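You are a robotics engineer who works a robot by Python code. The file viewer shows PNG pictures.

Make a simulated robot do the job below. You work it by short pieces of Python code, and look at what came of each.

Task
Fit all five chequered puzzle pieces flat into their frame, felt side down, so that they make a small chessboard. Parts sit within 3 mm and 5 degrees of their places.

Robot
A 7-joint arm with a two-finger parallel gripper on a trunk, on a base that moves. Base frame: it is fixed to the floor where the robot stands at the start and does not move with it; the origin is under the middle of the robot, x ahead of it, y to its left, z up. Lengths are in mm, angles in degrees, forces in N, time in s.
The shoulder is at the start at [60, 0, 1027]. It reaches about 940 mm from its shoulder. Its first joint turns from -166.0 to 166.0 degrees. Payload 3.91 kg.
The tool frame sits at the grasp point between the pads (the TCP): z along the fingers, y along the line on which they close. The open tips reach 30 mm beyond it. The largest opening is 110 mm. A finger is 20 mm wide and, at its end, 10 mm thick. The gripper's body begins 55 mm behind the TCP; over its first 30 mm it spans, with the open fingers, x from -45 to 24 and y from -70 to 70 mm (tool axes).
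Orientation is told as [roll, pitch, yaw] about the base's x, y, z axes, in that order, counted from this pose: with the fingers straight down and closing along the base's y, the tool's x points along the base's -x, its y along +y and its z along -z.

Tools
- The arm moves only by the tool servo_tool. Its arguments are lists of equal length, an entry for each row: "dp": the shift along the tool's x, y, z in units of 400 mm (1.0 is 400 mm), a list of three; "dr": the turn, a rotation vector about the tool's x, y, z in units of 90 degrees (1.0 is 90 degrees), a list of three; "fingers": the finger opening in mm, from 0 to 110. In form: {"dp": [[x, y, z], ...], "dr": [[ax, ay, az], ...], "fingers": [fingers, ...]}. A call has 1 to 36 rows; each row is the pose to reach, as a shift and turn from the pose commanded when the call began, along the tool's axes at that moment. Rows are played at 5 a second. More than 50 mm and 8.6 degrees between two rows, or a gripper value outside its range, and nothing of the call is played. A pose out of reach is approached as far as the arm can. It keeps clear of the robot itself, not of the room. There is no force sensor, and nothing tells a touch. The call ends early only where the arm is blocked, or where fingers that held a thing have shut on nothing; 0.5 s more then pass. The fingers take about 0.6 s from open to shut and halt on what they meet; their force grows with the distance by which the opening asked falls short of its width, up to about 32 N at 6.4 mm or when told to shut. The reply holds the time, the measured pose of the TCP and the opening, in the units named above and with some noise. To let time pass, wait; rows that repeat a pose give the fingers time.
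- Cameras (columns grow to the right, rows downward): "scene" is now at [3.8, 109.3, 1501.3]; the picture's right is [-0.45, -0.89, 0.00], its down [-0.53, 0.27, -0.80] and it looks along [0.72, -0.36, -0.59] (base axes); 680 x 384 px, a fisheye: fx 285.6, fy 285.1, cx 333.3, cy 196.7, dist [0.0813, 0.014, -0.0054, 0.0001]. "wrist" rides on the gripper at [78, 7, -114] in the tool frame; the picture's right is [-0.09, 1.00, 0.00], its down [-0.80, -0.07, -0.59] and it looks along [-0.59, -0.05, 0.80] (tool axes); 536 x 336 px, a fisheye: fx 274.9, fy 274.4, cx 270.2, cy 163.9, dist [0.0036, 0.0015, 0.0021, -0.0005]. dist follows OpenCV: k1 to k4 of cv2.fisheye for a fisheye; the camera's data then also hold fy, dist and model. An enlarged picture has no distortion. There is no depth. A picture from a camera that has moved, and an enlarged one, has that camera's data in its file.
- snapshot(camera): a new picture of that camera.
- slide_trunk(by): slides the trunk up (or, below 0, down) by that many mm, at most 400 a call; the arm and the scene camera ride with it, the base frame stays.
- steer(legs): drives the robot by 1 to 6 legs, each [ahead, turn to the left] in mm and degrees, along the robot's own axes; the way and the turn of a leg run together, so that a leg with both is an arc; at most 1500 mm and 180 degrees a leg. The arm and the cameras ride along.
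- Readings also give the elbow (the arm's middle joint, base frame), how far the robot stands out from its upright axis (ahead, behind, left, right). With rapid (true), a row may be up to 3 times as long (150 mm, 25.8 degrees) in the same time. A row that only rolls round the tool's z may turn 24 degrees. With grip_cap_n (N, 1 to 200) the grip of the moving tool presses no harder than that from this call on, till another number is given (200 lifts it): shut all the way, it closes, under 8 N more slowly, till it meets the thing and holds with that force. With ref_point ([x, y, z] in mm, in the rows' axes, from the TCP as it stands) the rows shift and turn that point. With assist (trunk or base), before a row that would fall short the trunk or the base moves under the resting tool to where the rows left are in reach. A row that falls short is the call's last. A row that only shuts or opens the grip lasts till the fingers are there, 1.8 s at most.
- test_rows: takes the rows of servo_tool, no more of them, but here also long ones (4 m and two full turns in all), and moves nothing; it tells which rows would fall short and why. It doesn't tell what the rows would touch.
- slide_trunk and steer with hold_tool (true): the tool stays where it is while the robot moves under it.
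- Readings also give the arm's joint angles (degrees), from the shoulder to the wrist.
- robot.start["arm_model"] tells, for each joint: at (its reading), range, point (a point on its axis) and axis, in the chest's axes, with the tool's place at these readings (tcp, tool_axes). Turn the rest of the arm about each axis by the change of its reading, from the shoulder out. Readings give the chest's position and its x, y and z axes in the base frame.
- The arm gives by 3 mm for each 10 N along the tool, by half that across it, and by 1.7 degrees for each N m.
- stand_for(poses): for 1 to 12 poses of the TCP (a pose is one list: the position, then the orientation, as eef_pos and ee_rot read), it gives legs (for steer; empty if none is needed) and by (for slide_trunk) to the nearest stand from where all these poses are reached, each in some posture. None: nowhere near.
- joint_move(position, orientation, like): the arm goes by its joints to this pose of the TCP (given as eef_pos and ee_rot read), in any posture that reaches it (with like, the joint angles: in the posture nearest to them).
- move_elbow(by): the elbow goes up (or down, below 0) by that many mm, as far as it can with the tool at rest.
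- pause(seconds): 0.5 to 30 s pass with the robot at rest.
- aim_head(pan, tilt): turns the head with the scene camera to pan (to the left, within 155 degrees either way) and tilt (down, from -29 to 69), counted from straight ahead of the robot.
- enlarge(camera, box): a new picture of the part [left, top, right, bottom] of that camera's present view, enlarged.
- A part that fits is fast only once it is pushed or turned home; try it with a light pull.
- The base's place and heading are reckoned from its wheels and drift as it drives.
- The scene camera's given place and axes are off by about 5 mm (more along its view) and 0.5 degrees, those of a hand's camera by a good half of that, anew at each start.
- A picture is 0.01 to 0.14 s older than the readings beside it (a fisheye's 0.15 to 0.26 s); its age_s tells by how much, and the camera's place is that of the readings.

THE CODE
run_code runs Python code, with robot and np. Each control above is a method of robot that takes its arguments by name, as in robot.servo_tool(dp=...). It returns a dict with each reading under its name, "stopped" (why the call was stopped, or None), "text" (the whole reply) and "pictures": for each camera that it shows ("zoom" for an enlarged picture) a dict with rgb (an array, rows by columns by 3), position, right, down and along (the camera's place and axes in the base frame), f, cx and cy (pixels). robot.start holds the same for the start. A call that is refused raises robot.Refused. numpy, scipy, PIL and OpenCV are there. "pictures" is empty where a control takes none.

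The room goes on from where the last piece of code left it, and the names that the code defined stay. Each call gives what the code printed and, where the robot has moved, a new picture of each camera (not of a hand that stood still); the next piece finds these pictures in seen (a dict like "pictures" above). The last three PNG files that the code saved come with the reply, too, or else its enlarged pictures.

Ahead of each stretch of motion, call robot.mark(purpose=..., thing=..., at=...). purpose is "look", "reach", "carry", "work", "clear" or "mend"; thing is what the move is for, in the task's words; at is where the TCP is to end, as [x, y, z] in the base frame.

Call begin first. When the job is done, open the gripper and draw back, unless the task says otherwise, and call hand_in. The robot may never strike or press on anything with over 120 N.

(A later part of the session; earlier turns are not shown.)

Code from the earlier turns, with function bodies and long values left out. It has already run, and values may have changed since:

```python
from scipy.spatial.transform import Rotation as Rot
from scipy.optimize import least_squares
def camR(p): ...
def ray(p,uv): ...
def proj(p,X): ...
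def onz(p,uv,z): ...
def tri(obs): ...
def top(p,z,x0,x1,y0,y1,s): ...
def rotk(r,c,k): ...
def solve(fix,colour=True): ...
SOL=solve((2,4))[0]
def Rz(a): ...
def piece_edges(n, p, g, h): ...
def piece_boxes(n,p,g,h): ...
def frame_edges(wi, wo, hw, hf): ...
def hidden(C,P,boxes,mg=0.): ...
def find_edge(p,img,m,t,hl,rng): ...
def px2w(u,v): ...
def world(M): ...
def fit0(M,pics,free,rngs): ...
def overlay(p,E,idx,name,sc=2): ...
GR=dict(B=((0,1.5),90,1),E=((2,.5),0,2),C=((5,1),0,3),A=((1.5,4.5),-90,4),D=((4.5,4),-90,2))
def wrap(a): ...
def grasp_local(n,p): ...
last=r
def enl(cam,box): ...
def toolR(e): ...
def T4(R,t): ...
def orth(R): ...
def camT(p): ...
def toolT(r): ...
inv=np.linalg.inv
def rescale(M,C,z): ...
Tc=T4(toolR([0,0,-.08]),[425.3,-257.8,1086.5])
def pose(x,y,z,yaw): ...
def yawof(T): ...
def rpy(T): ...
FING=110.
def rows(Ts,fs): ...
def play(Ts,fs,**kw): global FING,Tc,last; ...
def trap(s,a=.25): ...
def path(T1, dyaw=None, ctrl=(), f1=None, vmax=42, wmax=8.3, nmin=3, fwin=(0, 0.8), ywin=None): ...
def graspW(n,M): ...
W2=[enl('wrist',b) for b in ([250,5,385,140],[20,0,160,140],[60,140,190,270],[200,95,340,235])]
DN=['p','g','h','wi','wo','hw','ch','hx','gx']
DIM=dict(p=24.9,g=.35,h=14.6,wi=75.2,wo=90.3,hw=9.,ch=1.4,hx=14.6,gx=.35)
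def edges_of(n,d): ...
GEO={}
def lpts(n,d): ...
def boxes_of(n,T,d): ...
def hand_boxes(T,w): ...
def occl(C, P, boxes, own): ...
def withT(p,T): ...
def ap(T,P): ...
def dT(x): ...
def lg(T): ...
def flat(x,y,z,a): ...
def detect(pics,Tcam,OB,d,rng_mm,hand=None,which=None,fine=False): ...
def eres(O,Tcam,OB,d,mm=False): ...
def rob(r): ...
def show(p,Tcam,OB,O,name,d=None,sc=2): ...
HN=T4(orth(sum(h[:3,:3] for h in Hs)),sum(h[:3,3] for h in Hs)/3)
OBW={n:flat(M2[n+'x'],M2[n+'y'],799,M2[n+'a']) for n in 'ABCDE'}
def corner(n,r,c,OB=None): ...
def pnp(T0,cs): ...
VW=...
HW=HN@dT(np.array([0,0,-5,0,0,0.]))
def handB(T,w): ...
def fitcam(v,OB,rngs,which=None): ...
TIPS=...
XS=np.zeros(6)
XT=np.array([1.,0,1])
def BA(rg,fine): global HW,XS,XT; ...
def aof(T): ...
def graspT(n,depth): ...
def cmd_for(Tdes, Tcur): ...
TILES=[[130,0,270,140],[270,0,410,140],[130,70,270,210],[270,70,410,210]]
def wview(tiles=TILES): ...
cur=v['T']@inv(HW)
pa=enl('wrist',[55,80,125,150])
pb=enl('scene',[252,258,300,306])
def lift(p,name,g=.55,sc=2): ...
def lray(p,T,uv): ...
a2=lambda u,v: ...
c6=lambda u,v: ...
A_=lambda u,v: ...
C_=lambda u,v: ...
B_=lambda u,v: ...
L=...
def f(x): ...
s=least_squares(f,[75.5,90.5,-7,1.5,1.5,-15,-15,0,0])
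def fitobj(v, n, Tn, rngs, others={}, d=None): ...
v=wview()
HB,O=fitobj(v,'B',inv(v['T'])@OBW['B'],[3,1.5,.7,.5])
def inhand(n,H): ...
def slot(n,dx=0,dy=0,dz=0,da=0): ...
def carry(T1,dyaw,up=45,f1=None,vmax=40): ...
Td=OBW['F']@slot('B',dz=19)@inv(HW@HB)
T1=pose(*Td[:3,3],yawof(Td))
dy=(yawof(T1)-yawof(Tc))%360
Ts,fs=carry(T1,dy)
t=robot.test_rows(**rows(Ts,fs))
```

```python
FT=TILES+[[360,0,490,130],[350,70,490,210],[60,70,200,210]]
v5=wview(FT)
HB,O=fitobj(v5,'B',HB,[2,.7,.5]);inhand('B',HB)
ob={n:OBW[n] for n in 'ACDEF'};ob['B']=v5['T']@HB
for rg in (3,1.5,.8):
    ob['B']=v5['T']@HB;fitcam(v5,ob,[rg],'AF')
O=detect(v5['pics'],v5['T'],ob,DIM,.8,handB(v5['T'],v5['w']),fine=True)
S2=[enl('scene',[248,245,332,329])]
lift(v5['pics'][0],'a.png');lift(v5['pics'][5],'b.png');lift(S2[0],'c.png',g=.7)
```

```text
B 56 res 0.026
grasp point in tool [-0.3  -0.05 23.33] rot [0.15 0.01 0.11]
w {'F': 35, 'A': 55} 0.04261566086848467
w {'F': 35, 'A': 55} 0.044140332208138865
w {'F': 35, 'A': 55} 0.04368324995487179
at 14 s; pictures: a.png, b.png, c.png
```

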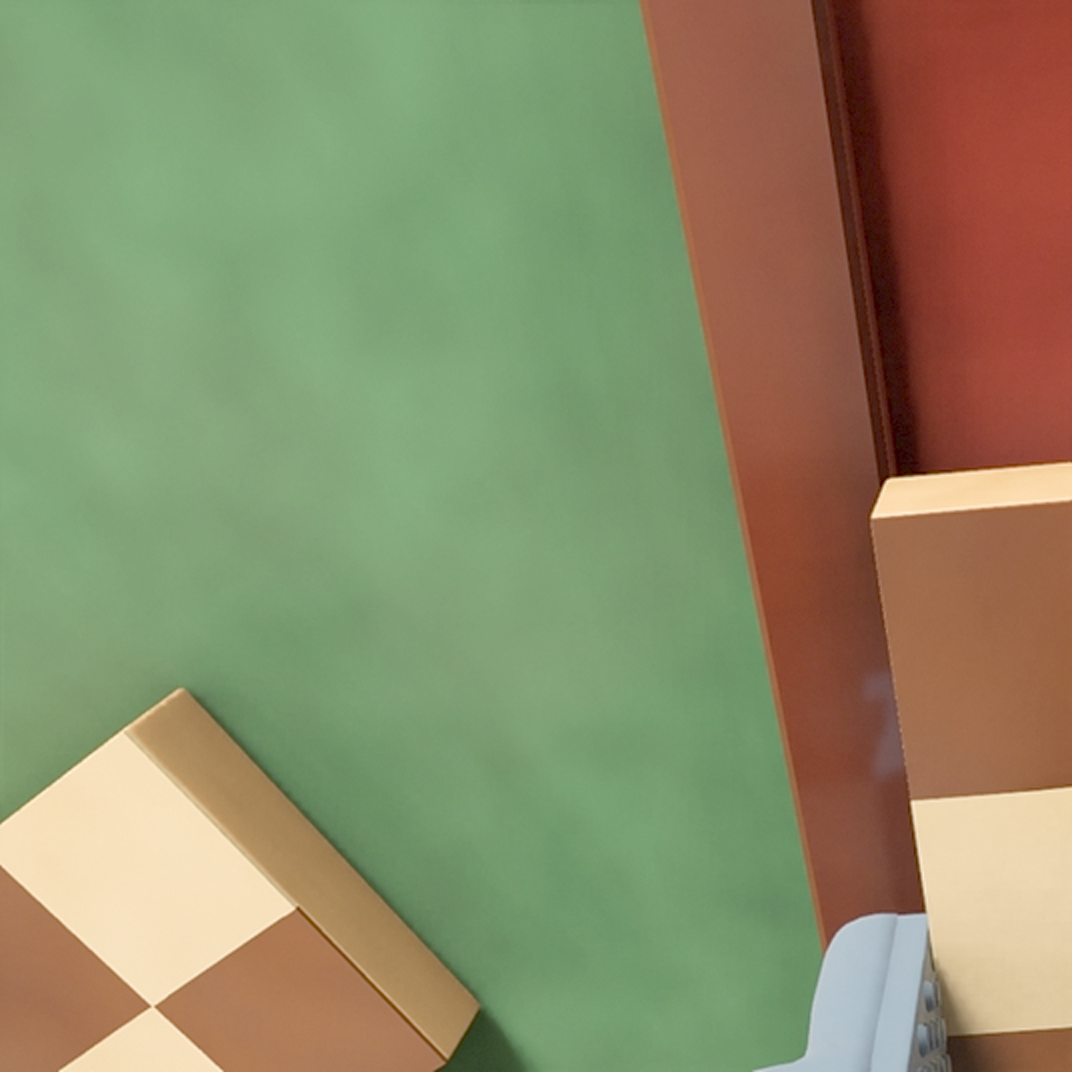

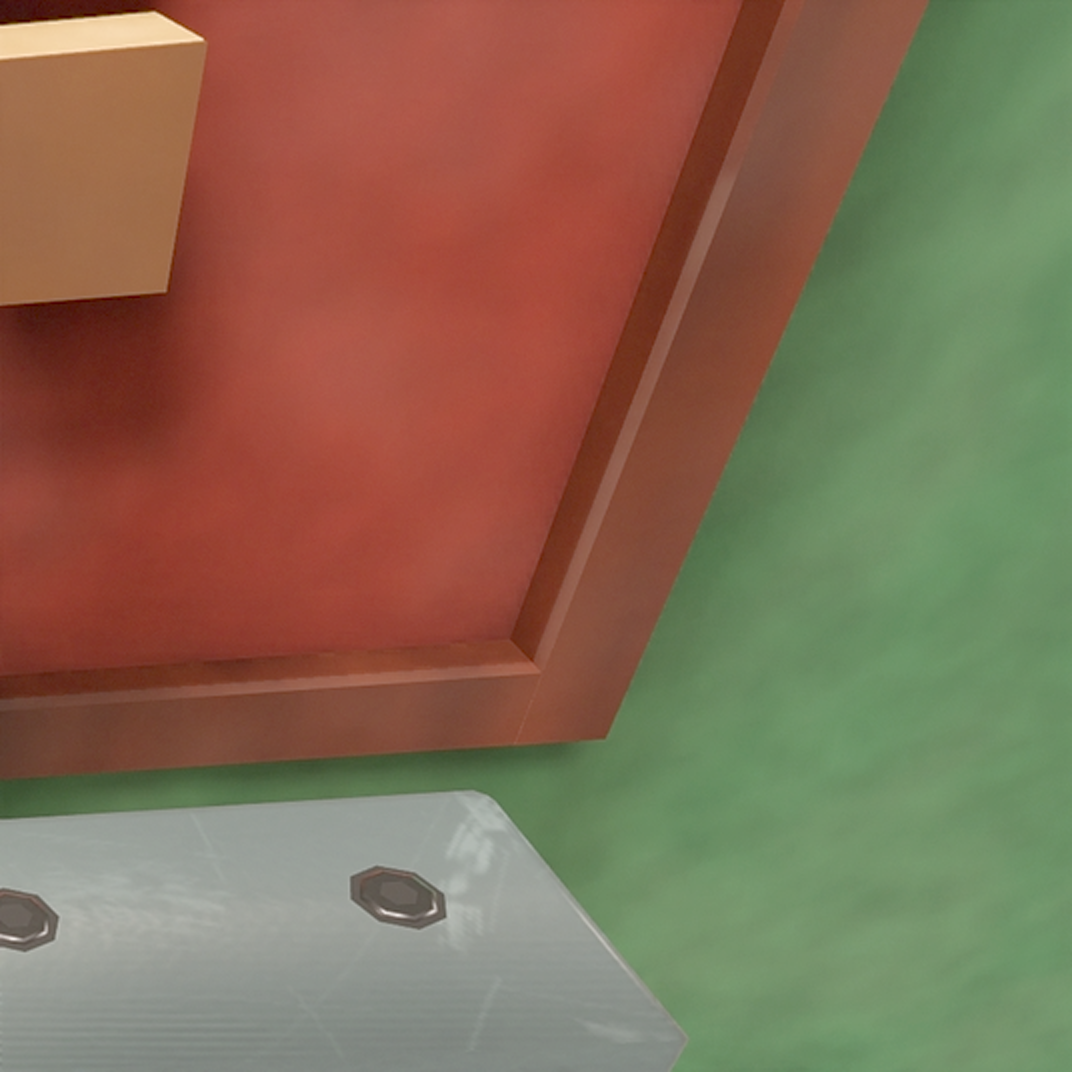

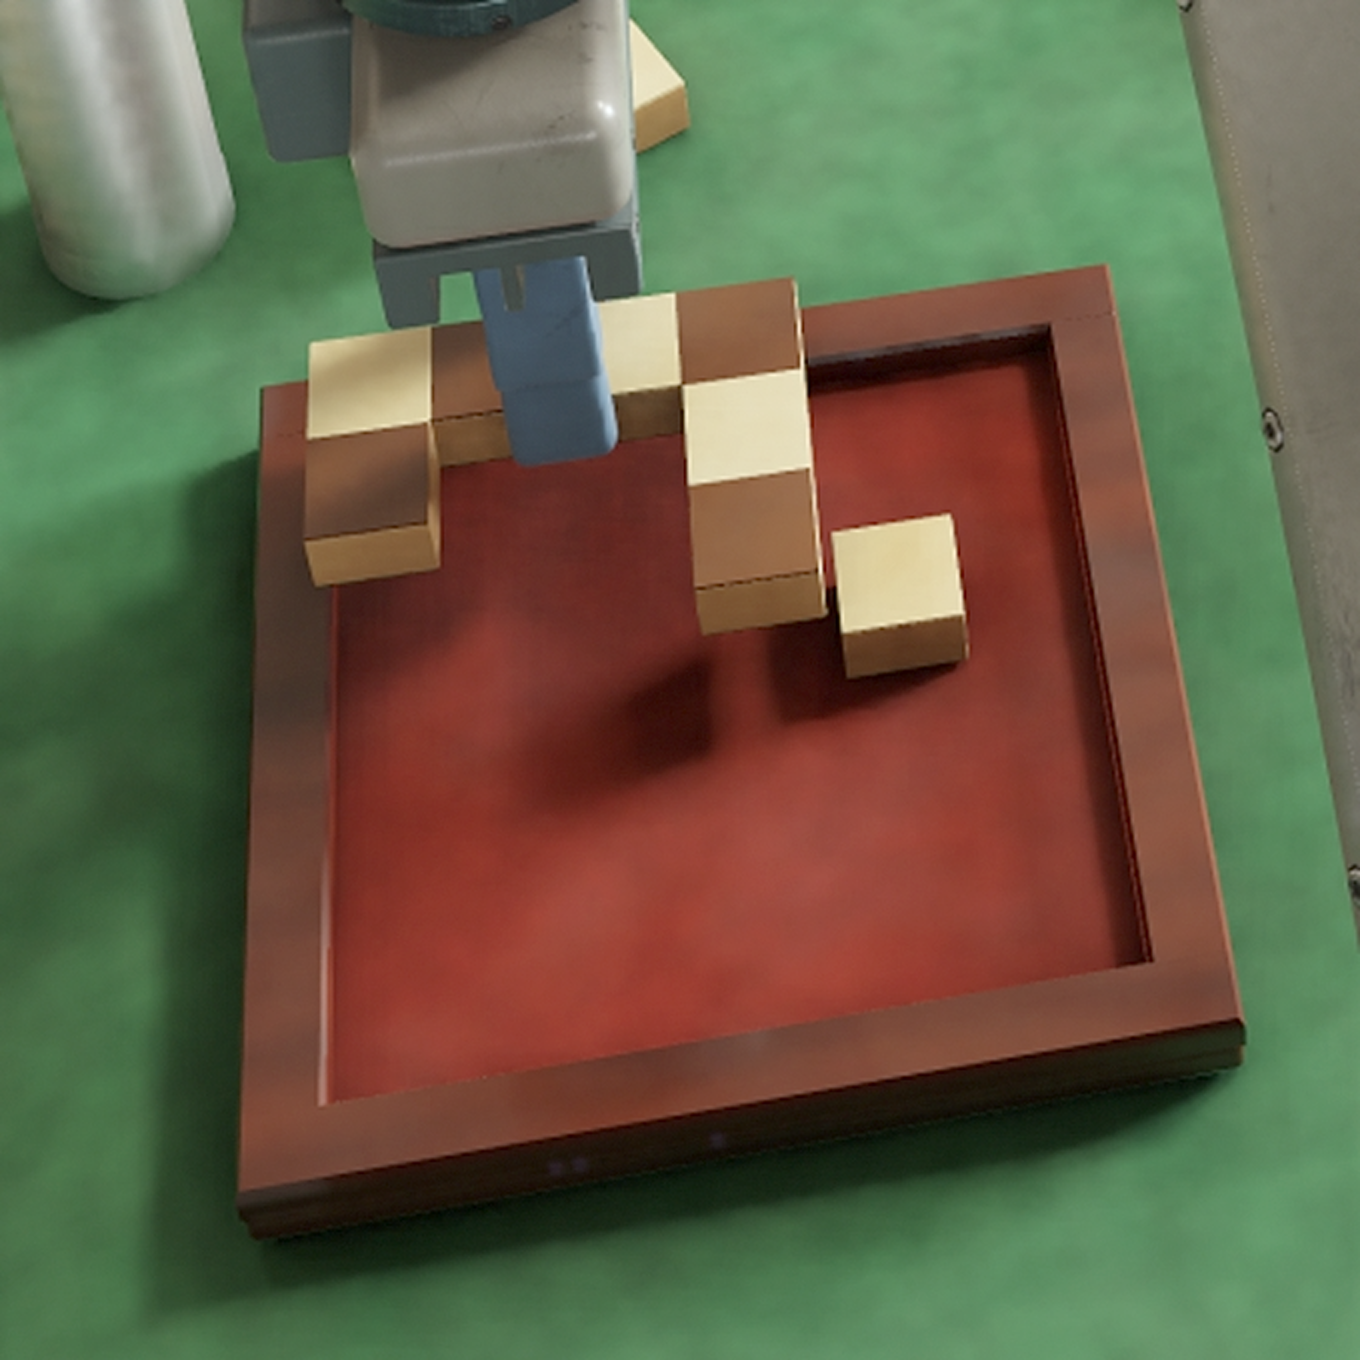

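```python
v5['objs']='AF';v5['extra']=boxes_of('B',v5['T']@HB,DIM);VW.append(v5);VW[4]['pics'].append(pa)
import inspect
_eres=eres
def BA(rg,fine):
    global HW,XS,XT
    for v in VW:
        if not v.get('frozen'):
            ob={n:OBW[n] for n in v.get('objs','ABCDEF')}
            v['O']=detect(v['pics'],v['T'],ob,DIM,rg,(handB(v['T'],v['w']) or [])+v.get('extra',[]),fine=fine and v['cam']=='w')
    x0=np.r_[[DIM[k] for k in DN],OBW['A'][2,3],OBW['F'][2,3],np.concatenate([[OBW[n][0,3],OBW[n][1,3],aof(OBW[n])] for n in 'ABCDEF']),lg(inv(HN)@HW),XS,XT,np.zeros(6*len(VW))]
    def un(x):
        d=dict(zip(DN,x[:9]));ob={n:flat(x[11+3*i],x[12+3*i],x[10] if n=='F' else x[9],x[13+3*i]) for i,n in enumerate('ABCDEF')}
        return d,ob,x[29:35],x[35:41],x[41:44],[v['T']@dT(x[44+6*i:50+6*i]) for i,v in enumerate(VW)]
    def f(x):
        d,ob,xw,xs,xt,Ts=un(x);r=[xw/[2,2,4,.25,.25,.25],xs/[4,4,9,.4,.4,.4],[(xt[0]-1)/.5,xt[1]/.7,(xt[2]-1)/.02,(d['hx']-d['h'])/.2,(d['ch']-1.35)/.06,(d['p']-25)/.003]]
        for v,T in zip(VW,Ts):
            r.append(rob(eres(v['O'],T,ob,d))*.6)
            if v['cam']=='w':
                for g in('G','G2'): r.append(lg(inv(v[g]@dT(xw))@T)/[.6,.6,.6,.12,.12,.12])
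            else: r.append(lg(inv(v['G']@dT(xs))@T)/([.6,.6,.6,.1,.1,.1] if v['cam']=='s' else [3,3,3,.2,.2,.2]))
        for p,uv,xx,sg,w in TIPS: r.append((proj(withT(p,HN@dT(xw)),[xx*xt[2],sg*(w/2+xt[0]),30+xt[1]])[0]-uv)/p['f']*165/.25)
        return np.concatenate(r)
    s=least_squares(f,x0,method='lm',max_nfev=3000);d,ob,xw,XS,XT,Ts=un(s.x)
    DIM.update(d);OBW.update(ob);HW=HN@dT(xw)
    for v,T in zip(VW,Ts): v['T']=T
    sd=np.sqrt(np.diag(np.linalg.pinv(s.jac.T@s.jac)))
    print({k:round(float(v),2) for k,v in DIM.items()},'z',s.x[9:11],'sd',sd[:11]);print(' xw',xw,'xs',XS,'xt',XT,[round(float(np.median(abs(eres(v['O'],v['T'],OBW,DIM,True)))),3) for v in VW])
DIM.update(ch=1.35,hw=7.7,wi=75.6,wo=90.7)
BA(1.2,False);BA(.7,False);BA(.45,True);BA(.35,True)
def showall(p,T,ob,name,sc=2):
    O={n:[np.arange(len(GEO[n[0]]['k']))] for n in ob}
    q={**p,'rgb':(255*(p['rgb']/255.)**.6).astype(np.uint8)};show(q,T,ob,O,name,sc=sc)
for i,nm in((0,'a'),(5,'b'),(1,'c')): showall(v5['pics'][i],v5['T'],{'F':OBW['F']},nm+'.png')
def offs(n,Tp):
    # offset of a piece (pose in the frame's axes) from its place, at the grasp point
    l,_=grasp_local(n,25.);S=slot(n)
    return np.r_[ap(Tp,l[None])[0]-ap(S,l[None])[0],Rot.from_matrix(Tp[:3,:3]@S[:3,:3].T).as_rotvec(degrees=True)]
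print(offs('B',inv(OBW['F'])@v5['T']@HB))
cur=v5['T']@inv(HW);print('cur',cur[:3,3],rpy(cur))
```

```text
{'p': 25.0, 'g': 0.4, 'h': 14.79, 'wi': 75.62, 'wo': 90.58, 'hw': 7.3, 'ch': 1.35, 'hx': 14.78, 'gx': 0.35} z [794.7  804.77] sd [0.   0.02 0.06 0.1  0.07 0.15 0.06 0.16 0.06 0.85 0.86]
 xw [-1.11  1.41 -4.45  0.33 -0.13 -0.11] xs [-6.79 -3.51  3.06 -0.1  -0.02 -0.26] xt [0.81 0.28 0.99] [0.051, 0.037, 0.03, 0.057, 0.036, 0.03]
{'p': 25.0, 'g': 0.4, 'h': 14.79, 'wi': 75.62, 'wo': 90.58, 'hw': 7.3, 'ch': 1.35, 'hx': 14.78, 'gx': 0.35} z [794.7  804.77] sd [0.   0.02 0.06 0.1  0.07 0.15 0.06 0.16 0.06 0.85 0.86]
 xw [-1.11  1.41 -4.44  0.33 -0.13 -0.11] xs [-6.78 -3.51  3.06 -0.1  -0.02 -0.26] xt [0.81 0.28 0.99] [0.05, 0.037, 0.03, 0.057, 0.035, 0.029]
{'p': 25.0, 'g': 0.4, 'h': 14.78, 'wi': 75.42, 'wo': 90.65, 'hw': 7.01, 'ch': 1.25, 'hx': 14.77, 'gx': 0.37} z [794.58 804.75] sd [0.   0.02 0.06 0.09 0.06 0.14 0.05 0.15 0.05 0.85 0.85]
 xw [-1.13  1.43 -4.33  0.34 -0.13 -0.1 ] xs [-7.   -4.46  3.14 -0.16 -0.   -0.26] xt [0.79 0.31 0.99] [0.053, 0.044, 0.047, 0.078, 0.05, 0.022]
{'p': 25.0, 'g': 0.39, 'h': 14.78, 'wi': 75.33, 'wo': 90.7, 'hw': 6.87, 'ch': 1.19, 'hx': 14.79, 'gx': 0.38} z [794.55 804.74] sd [0.   0.02 0.06 0.08 0.06 0.13 0.05 0.15 0.05 0.85 0.85]
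 xw [-1.16  1.42 -4.31  0.34 -0.12 -0.1 ] xs [-6.88 -4.93  3.16 -0.19 -0.01 -0.25] xt [0.79 0.32 0.99] [0.054, 0.049, 0.048, 0.071, 0.067, 0.028]
[-0.42  1.62 19.16 -0.12 -0.05 -0.24]
cur [766.87  10.29 847.56] [ 0.05  0.12 73.85]
at 14 s; pictures: a.png, b.png, c.png
```

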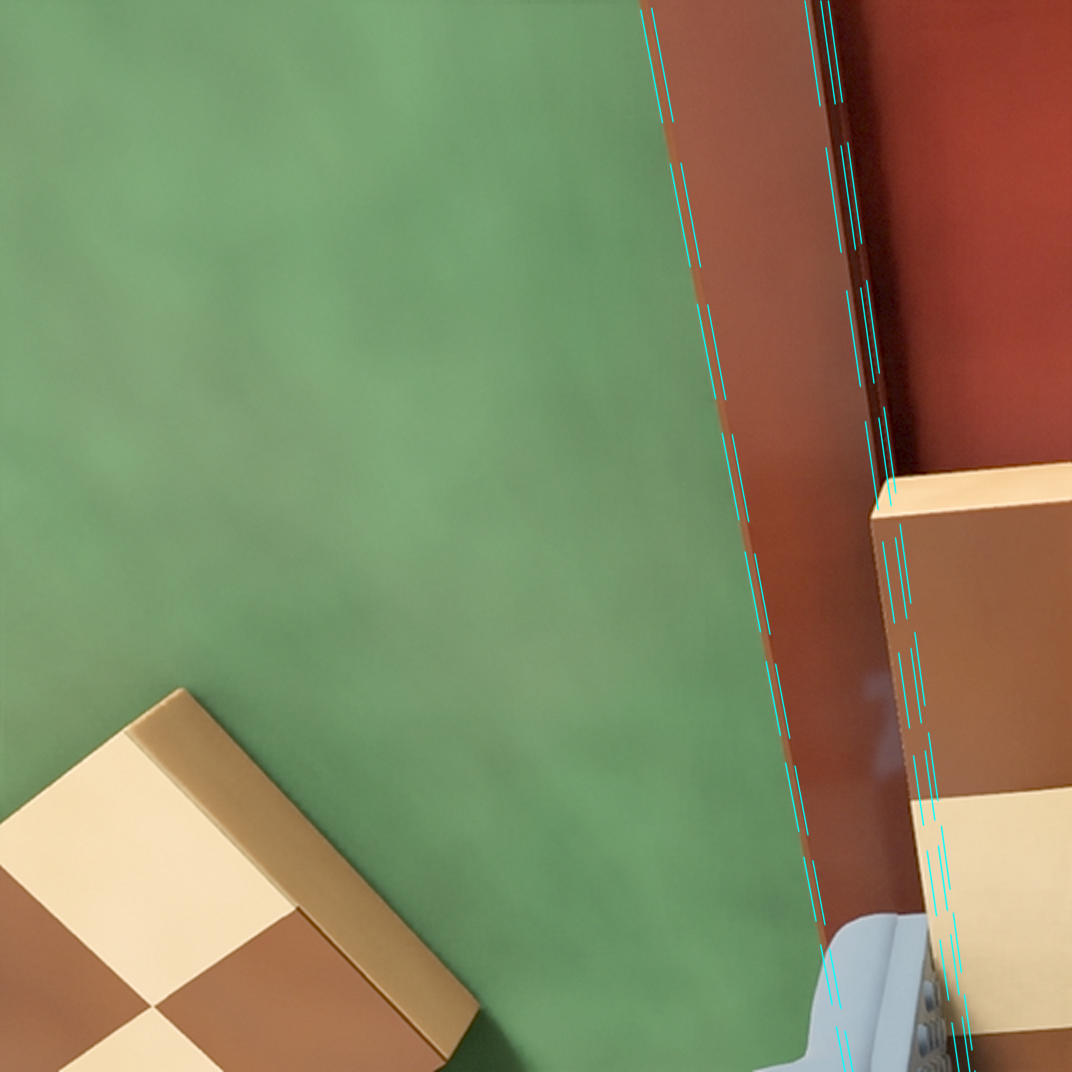

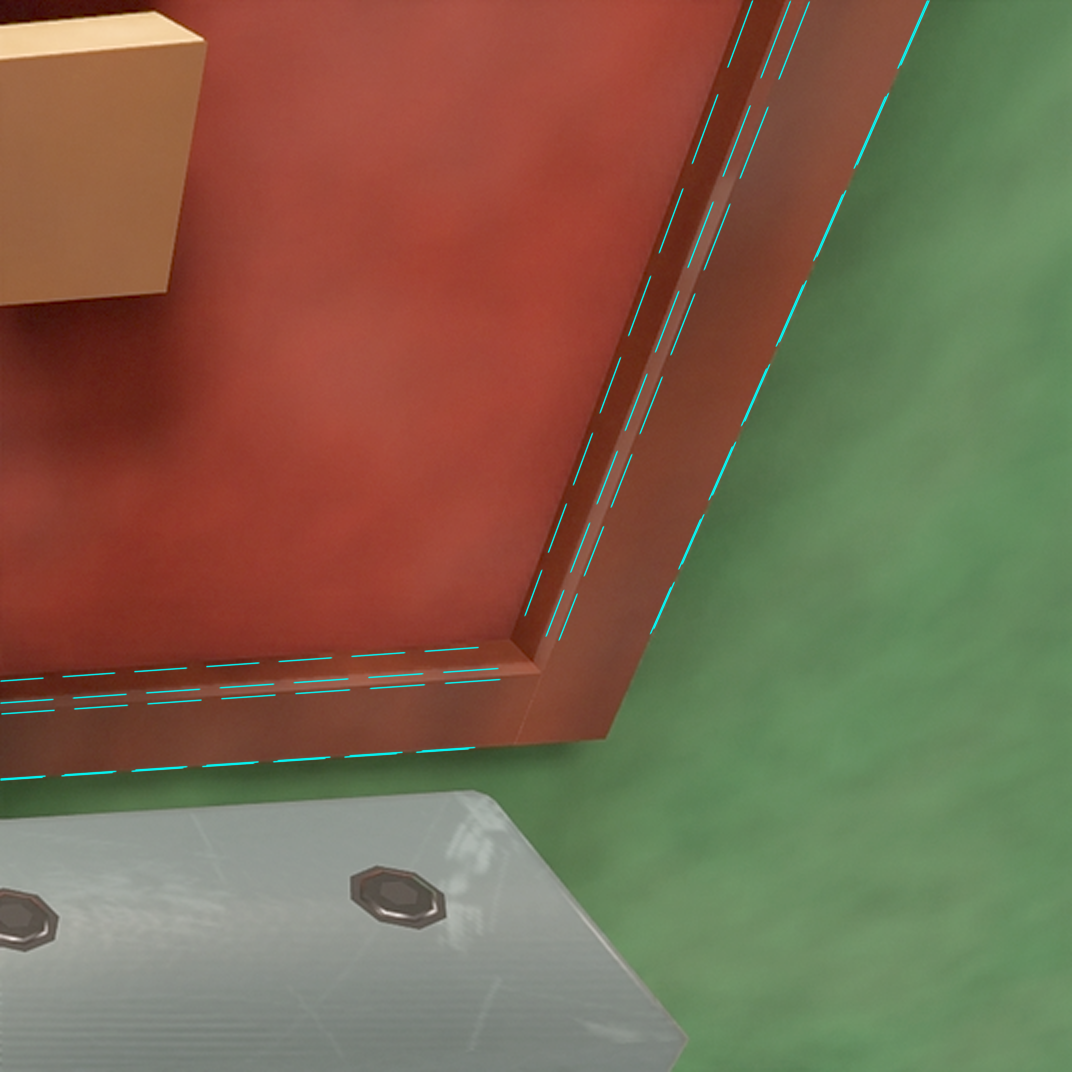

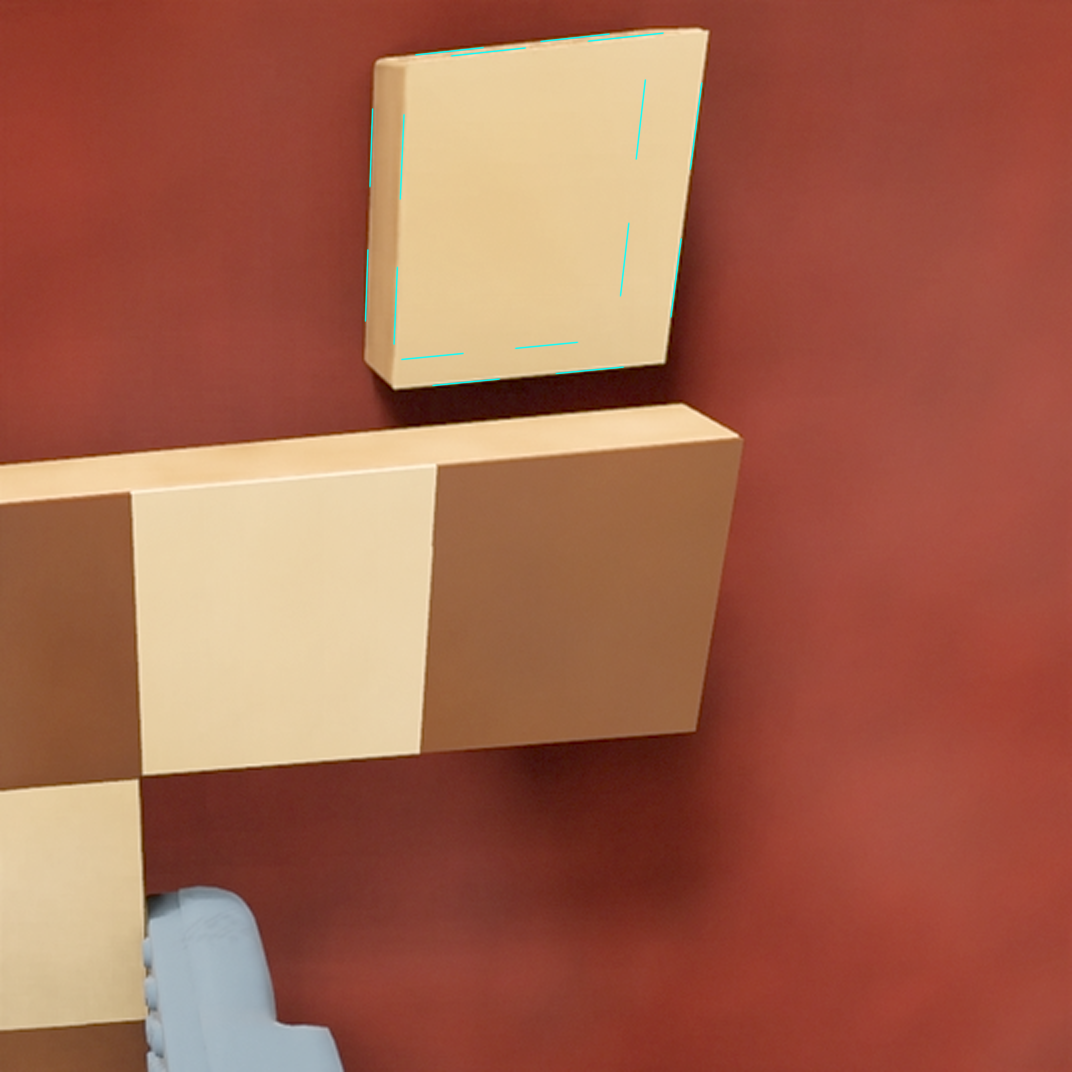

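```python
G=GEO['F']
for i,k in enumerate(G['k']):
    if k=='fbot': G['c0'][i,2]=-1.3
    if k in('i2','o2'): G['c0'][i,2]=-.2
DIM.update(ch=1.2,hw=6.6,wi=75.,wo=90.8)
_detect=detect
def detect(pics,Tcam,OB,d,rng_mm,hand=None,which=None,fine=False):
    C=Tcam[:3,3];BX={n:boxes_of(n[0],T,d) for n,T in OB.items()};out=[]
    for n in (which or OB):
        T=OB[n];G=GEO[n[0]];P=ap(T,lpts(n[0],d));tw=G['t']@T[:3,:3].T*np.array(G['hl'])[:,None]
        oth=sum([BX[m] for m in OB if m!=n],[])+(hand or [])
        hid=occl(C,P+tw,oth,BX[n])|occl(C,P-tw,oth,BX[n])
        v=(C-P)@T[:3,:3];sl=(v*G['nn']).sum(1)/v[:,2]
        for p in pics:
            if 'fl' not in p: p['fl']=p['rgb'].astype(np.float32)
            q=withT(p,Tcam);uv=proj(q,P);H,W=p['rgb'].shape[:2];zc=(P-C)@Tcam[:3,2]
            for i in np.where(~hid&(zc>10)&(uv[:,0]>0)&(uv[:,0]<W)&(uv[:,1]>0)&(uv[:,1]<H))[0]:
                k=G['k'][i];s=sl[i];w=1.
                if k=='bot' and s<.12: continue
                if k=='fbot':
                    if s<.25 or not fine: continue
                    w=.4
                if k[:3]=='top' and s>-.02:
                    if s<.12 or not fine: continue
                    w=.4
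                if k in('i1','o1') and s>-.85:
                    if not fine or s<-.3: continue
                    w=.7
                if k in('i2','o2') and not -.85<=s<-.03:
                    if s<.25 or not fine: continue
                    w=.6
                sc=p['f']/zc[i]
                f=find_edge(q,p['fl'],P[i],T[:3,:3]@G['t'][i],G['hl'][i],max(2,rng_mm*sc))
                if f and f[2]>(2. if fine else 4): out.append((n,i,(f[0]-[p['cx'],p['cy']])/p['f'],f[1],w*zc[i]/np.hypot(.35/sc,.05),zc[i],k))
    O={}
    for n in set(o[0] for o in out):
        L=[o for o in out if o[0]==n];O[n]=[np.array([o[j] for o in L]) for j in range(1,7)]
    return O
BA(.55,True);BA(.45,True)
print(offs('B',inv(OBW['F'])@v5['T']@HB))
for vv in VW[3:]:
    o={'F':vv['O']['F']};e=eres(o,vv['T'],OBW,DIM,True);print({k:(int((o['F'][5]==k).sum()),round(float(np.median(abs(e[o['F'][5]==k]))),2)) for k in map(str,set(o['F'][5]))})
showall(v5['pics'][5],v5['T'],{'F':OBW['F']},'b.png')
```

```text
{'p': 25.0, 'g': 0.39, 'h': 14.76, 'wi': 74.95, 'wo': 90.84, 'hw': 6.6, 'ch': 1.19, 'hx': 14.63, 'gx': 0.34} z [794.54 804.71] sd [0.   0.02 0.06 0.06 0.06 0.09 0.03 0.13 0.05 0.85 0.85]
 xw [-1.14  1.38 -4.28  0.33 -0.13 -0.1 ] xs [-6.11 -5.77  3.05 -0.23 -0.04 -0.24] xt [0.78 0.33 0.99] [0.07, 0.056, 0.053, 0.105, 0.054, 0.056]
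{'p': 25.0, 'g': 0.39, 'h': 14.76, 'wi': 74.95, 'wo': 90.85, 'hw': 6.6, 'ch': 1.19, 'hx': 14.63, 'gx': 0.33} z [794.55 804.71] sd [0.   0.02 0.06 0.06 0.06 0.09 0.03 0.13 0.05 0.85 0.85]
 xw [-1.14  1.37 -4.29  0.33 -0.13 -0.09] xs [-6.01 -5.77  3.05 -0.23 -0.05 -0.23] xt [0.78 0.33 0.99] [0.067, 0.056, 0.053, 0.109, 0.051, 0.056]
[-0.39  1.72 19.15 -0.13 -0.06 -0.25]
{'i2': (24, 0.27), 'i1': (16, 0.27), 'o2': (22, 0.19), 'topL': (6, 0.18), 'bot': (2, 0.07), 'fbot': (9, 0.13), 'o1': (10, 0.06)}
{'i2': (16, 0.09), 'i1': (16, 0.06), 'o2': (29, 0.06), 'topL': (6, 0.05), 'bot': (4, 0.02), 'fbot': (12, 0.14), 'o1': (15, 0.05)}
{'i2': (28, 0.03), 'o2': (9, 0.07), 'i1': (30, 0.06), 'topL': (8, 0.07), 'bot': (2, 0.02), 'fbot': (28, 0.09), 'o1': (24, 0.06)}
at 14 s; pictures: b.png
```

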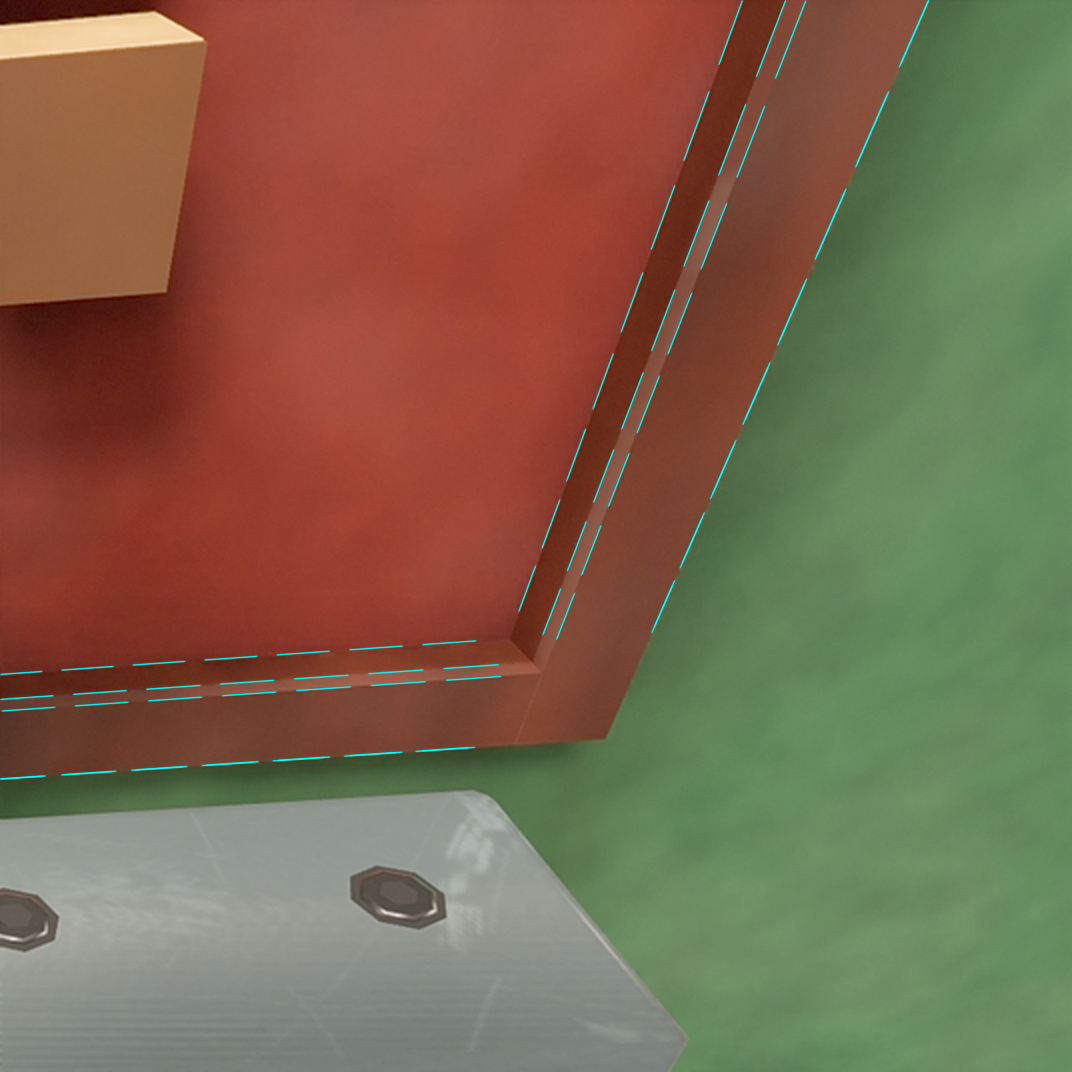

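```python
PL={}   # placed pieces, pose in the frame's axes
HELD=HB
def measure(n,tiles=FT,rngs=(2.,.9,.45),names=None):
    global HELD,VV
    v=wview(tiles);VV=v
    if n: HELD,Oh=fitobj(v,n,HELD,[2,.7,.5]);inhand(n,HELD)
    loose=[m for m in 'ABCDE' if m not in PL and m!=n]
    T0=v['T'].copy()
    for rg in rngs:
        ob={'F':OBW['F'],**{m:OBW['F']@PL[m] for m in PL},**{m:OBW[m] for m in loose}}
        if n: ob[n]=v['T']@HELD
        O=detect(v['pics'],v['T'],ob,DIM,rg,handB(v['T'],v['w']),names or ['F']+list(PL),fine=rg<.6)
        s=least_squares(lambda x:np.r_[rob(eres(O,v['T']@dT(x),ob,DIM)/max(1,rg*3)),lg(inv(T0)@v['T']@dT(x))/[1,1,1,.15,.15,.15]],np.zeros(6));v['T']=v['T']@dT(s.x)
    v['O']=O;v['ob']=ob
    print({m:(len(O[m][0]),round(float(np.median(abs(eres({m:O[m]},v['T'],ob,DIM,True)))),2)) for m in O},'vs reading',lg(inv(T0)@v['T']))
    cur=v['T']@inv(HW);print('tool-cmd',cur[:3,3]-Tc[:3,3],wrap(rpy(cur)-rpy(Tc)))
    if n:
        e=offs(n,inv(OBW['F'])@v['T']@HELD);print('OFFSET',e);return e
def corr(e,dz,bias=(0,0,0),gain=1.):
    d=OBW['F'][:3,:3]@np.array([(bias[0]-e[0])*gain,(bias[1]-e[1])*gain,dz-e[2]])
    return T4(Rz((bias[2]-e[5])*gain)@Tc[:3,:3],Tc[:3,3]+d)
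def down(T1,first=1.,step=4):
    dz=Tc[2,3]-T1[2,3];n=max(1,int(np.ceil((dz-first)/step)))
    Ts=[T4(T1[:3,:3],T1[:3,3]+[0,0,(dz-first)*(1-i/n)]) for i in range(n+1)]
    return Ts,[FING]*len(Ts)
e=offs('B',inv(OBW['F'])@v5['T']@HB)
T1=corr(e,9,bias=(-.1,.1,0))
robot.mark(purpose='carry',thing='U-shaped chequered puzzle piece',at=T1[:3,3].tolist())
r=play(*down(T1));e=measure('B')
```

```text
t 15.6 stopped stopped in row 4: the held thing left the tool; the commanded pose is now the measured one cmd [766.34   7.24 837.03] [ 0.    0.   74.39] meas [765.4, 8.3, 836.2] [0.1, 0.1, 74.4] grip 10.7 q [13.8, 40.9, 19.8, 103.3, -20.5, 39.4, -56.9] chest [194.0, -1.1, 1026.9]
B 22 res 0.026
grasp point in tool [-3.83  0.44 32.85] rot [ 0.97  2.53 -0.76]
{'F': (122, 0.05)} vs reading [ 1.55  0.37  0.62 -0.08 -0.03 -0.09]
tool-cmd [ 0.09  1.9  -0.55] [-0.07  0.15 -0.05]
OFFSET [-1.04  3.84 -1.1  -2.68 -1.05  1.12]
at 16 s; pictures: scene, wrist, 062_zoom.png, 063_zoom.png, 064_zoom.png
```

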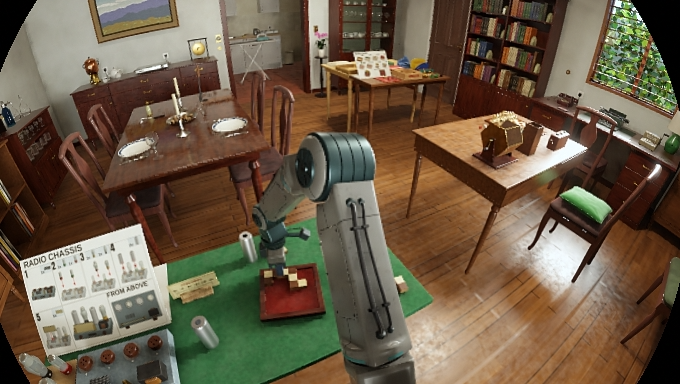

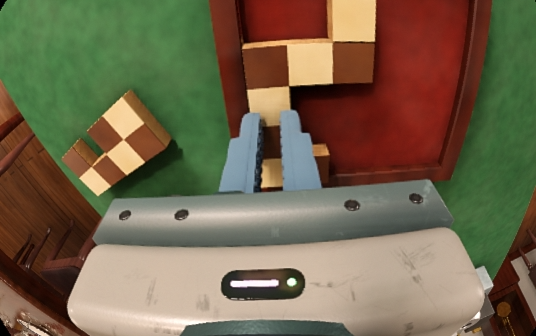

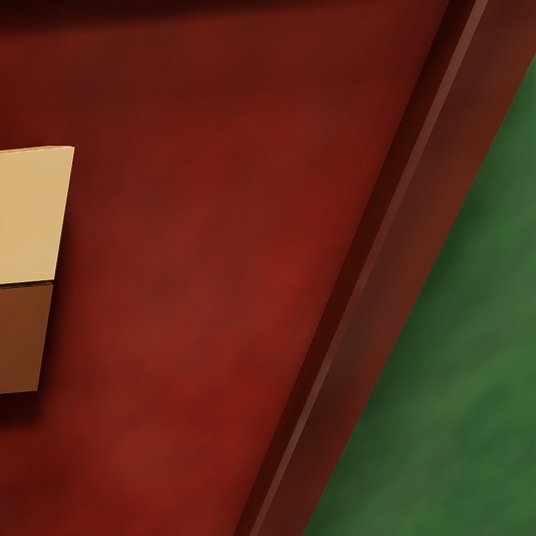

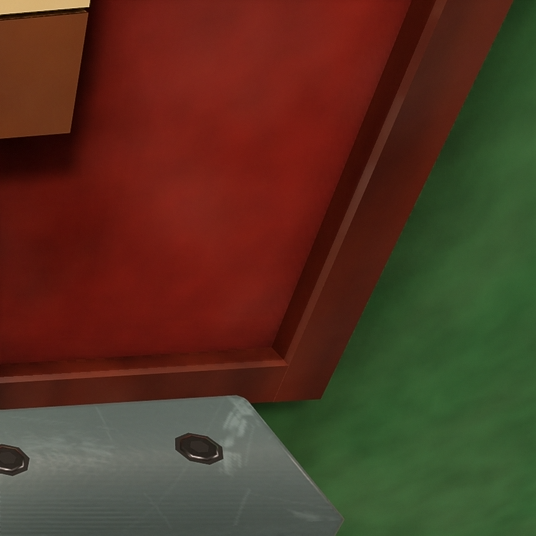

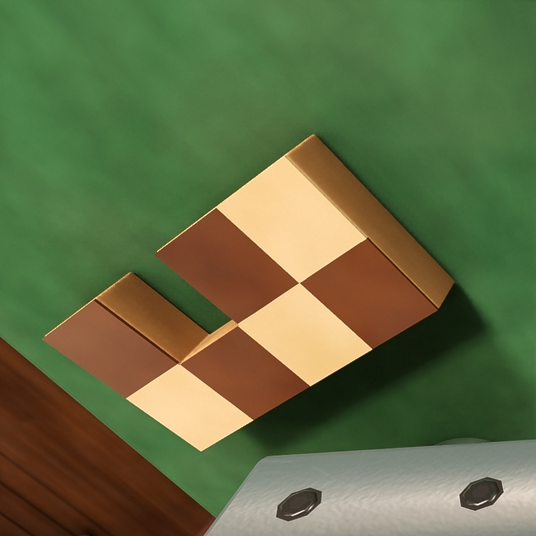

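```python
print(last['text'])
Tc_old=Tc.copy()
PL['B']=slot('B')
measure(None,names=['F'])
def refit_placed(n,v=None,rngs=(2,.8,.45),store=True):
    v=v or VV;Ti=inv(v['T'])
    oth={m:Ti@T for m,T in v['ob'].items() if m!=n}
    H,O=fitobj(v,n,Ti@OBW['F']@PL[n],rngs,oth);Tp=inv(OBW['F'])@v['T']@H;print(n,'lies at',offs(n,Tp))
    if store: PL[n]=Tp
    return H,O
H,O=refit_placed('B')
p=enl('scene',[248,245,332,329]);lift(p,'c.png',g=.7)
show(VV['pics'][1],np.eye(4),{'B':H},O,'a.png');lift(enl('wrist',[215,85,335,205]),'b.png',g=.8)
```

```text
t: 15.6
eef_pos: [765.4, 8.3, 836.2]
ee_rot: [0.1, 0.1, 74.4]
grip_width: 10.7
joint angles: [13.8, 40.9, 19.8, 103.3, -20.5, 39.4, -56.9]
elbow: [526.4, -54.4, 1293.3]
joints allow a turn about the tool's z of: [290.0, -150.0]
trunk travel left (down, up): [-472.0, 138.0]
robot x, y, heading: [193.6, -2.9, -0.1]
stands out: [632.0, 250.0, 258.0, 258.0]
chest position: [194.0, -1.1, 1026.9]
chest axes: [[1.0, -0.0009, -0.0001], [0.0009, 1.0, -0.0001], [0.0001, 0.0001, 1.0]]
head pan, tilt: [-26.9, 36.5]
stopped in row 4: the held thing left the tool; the commanded pose is now the measured one
{'F': (106, 0.06)} vs reading [ 1.49 -0.26  0.15 -0.06 -0.02 -0.11]
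tool-cmd [-0.15  1.12 -0.56] [-0.07  0.17 -0.04]
B 41 res 0.018
B lies at [-0.45 -0.34 -0.06 -0.16 -0.49  0.18]
at 16 s; pictures: c.png, a.png, b.png
```

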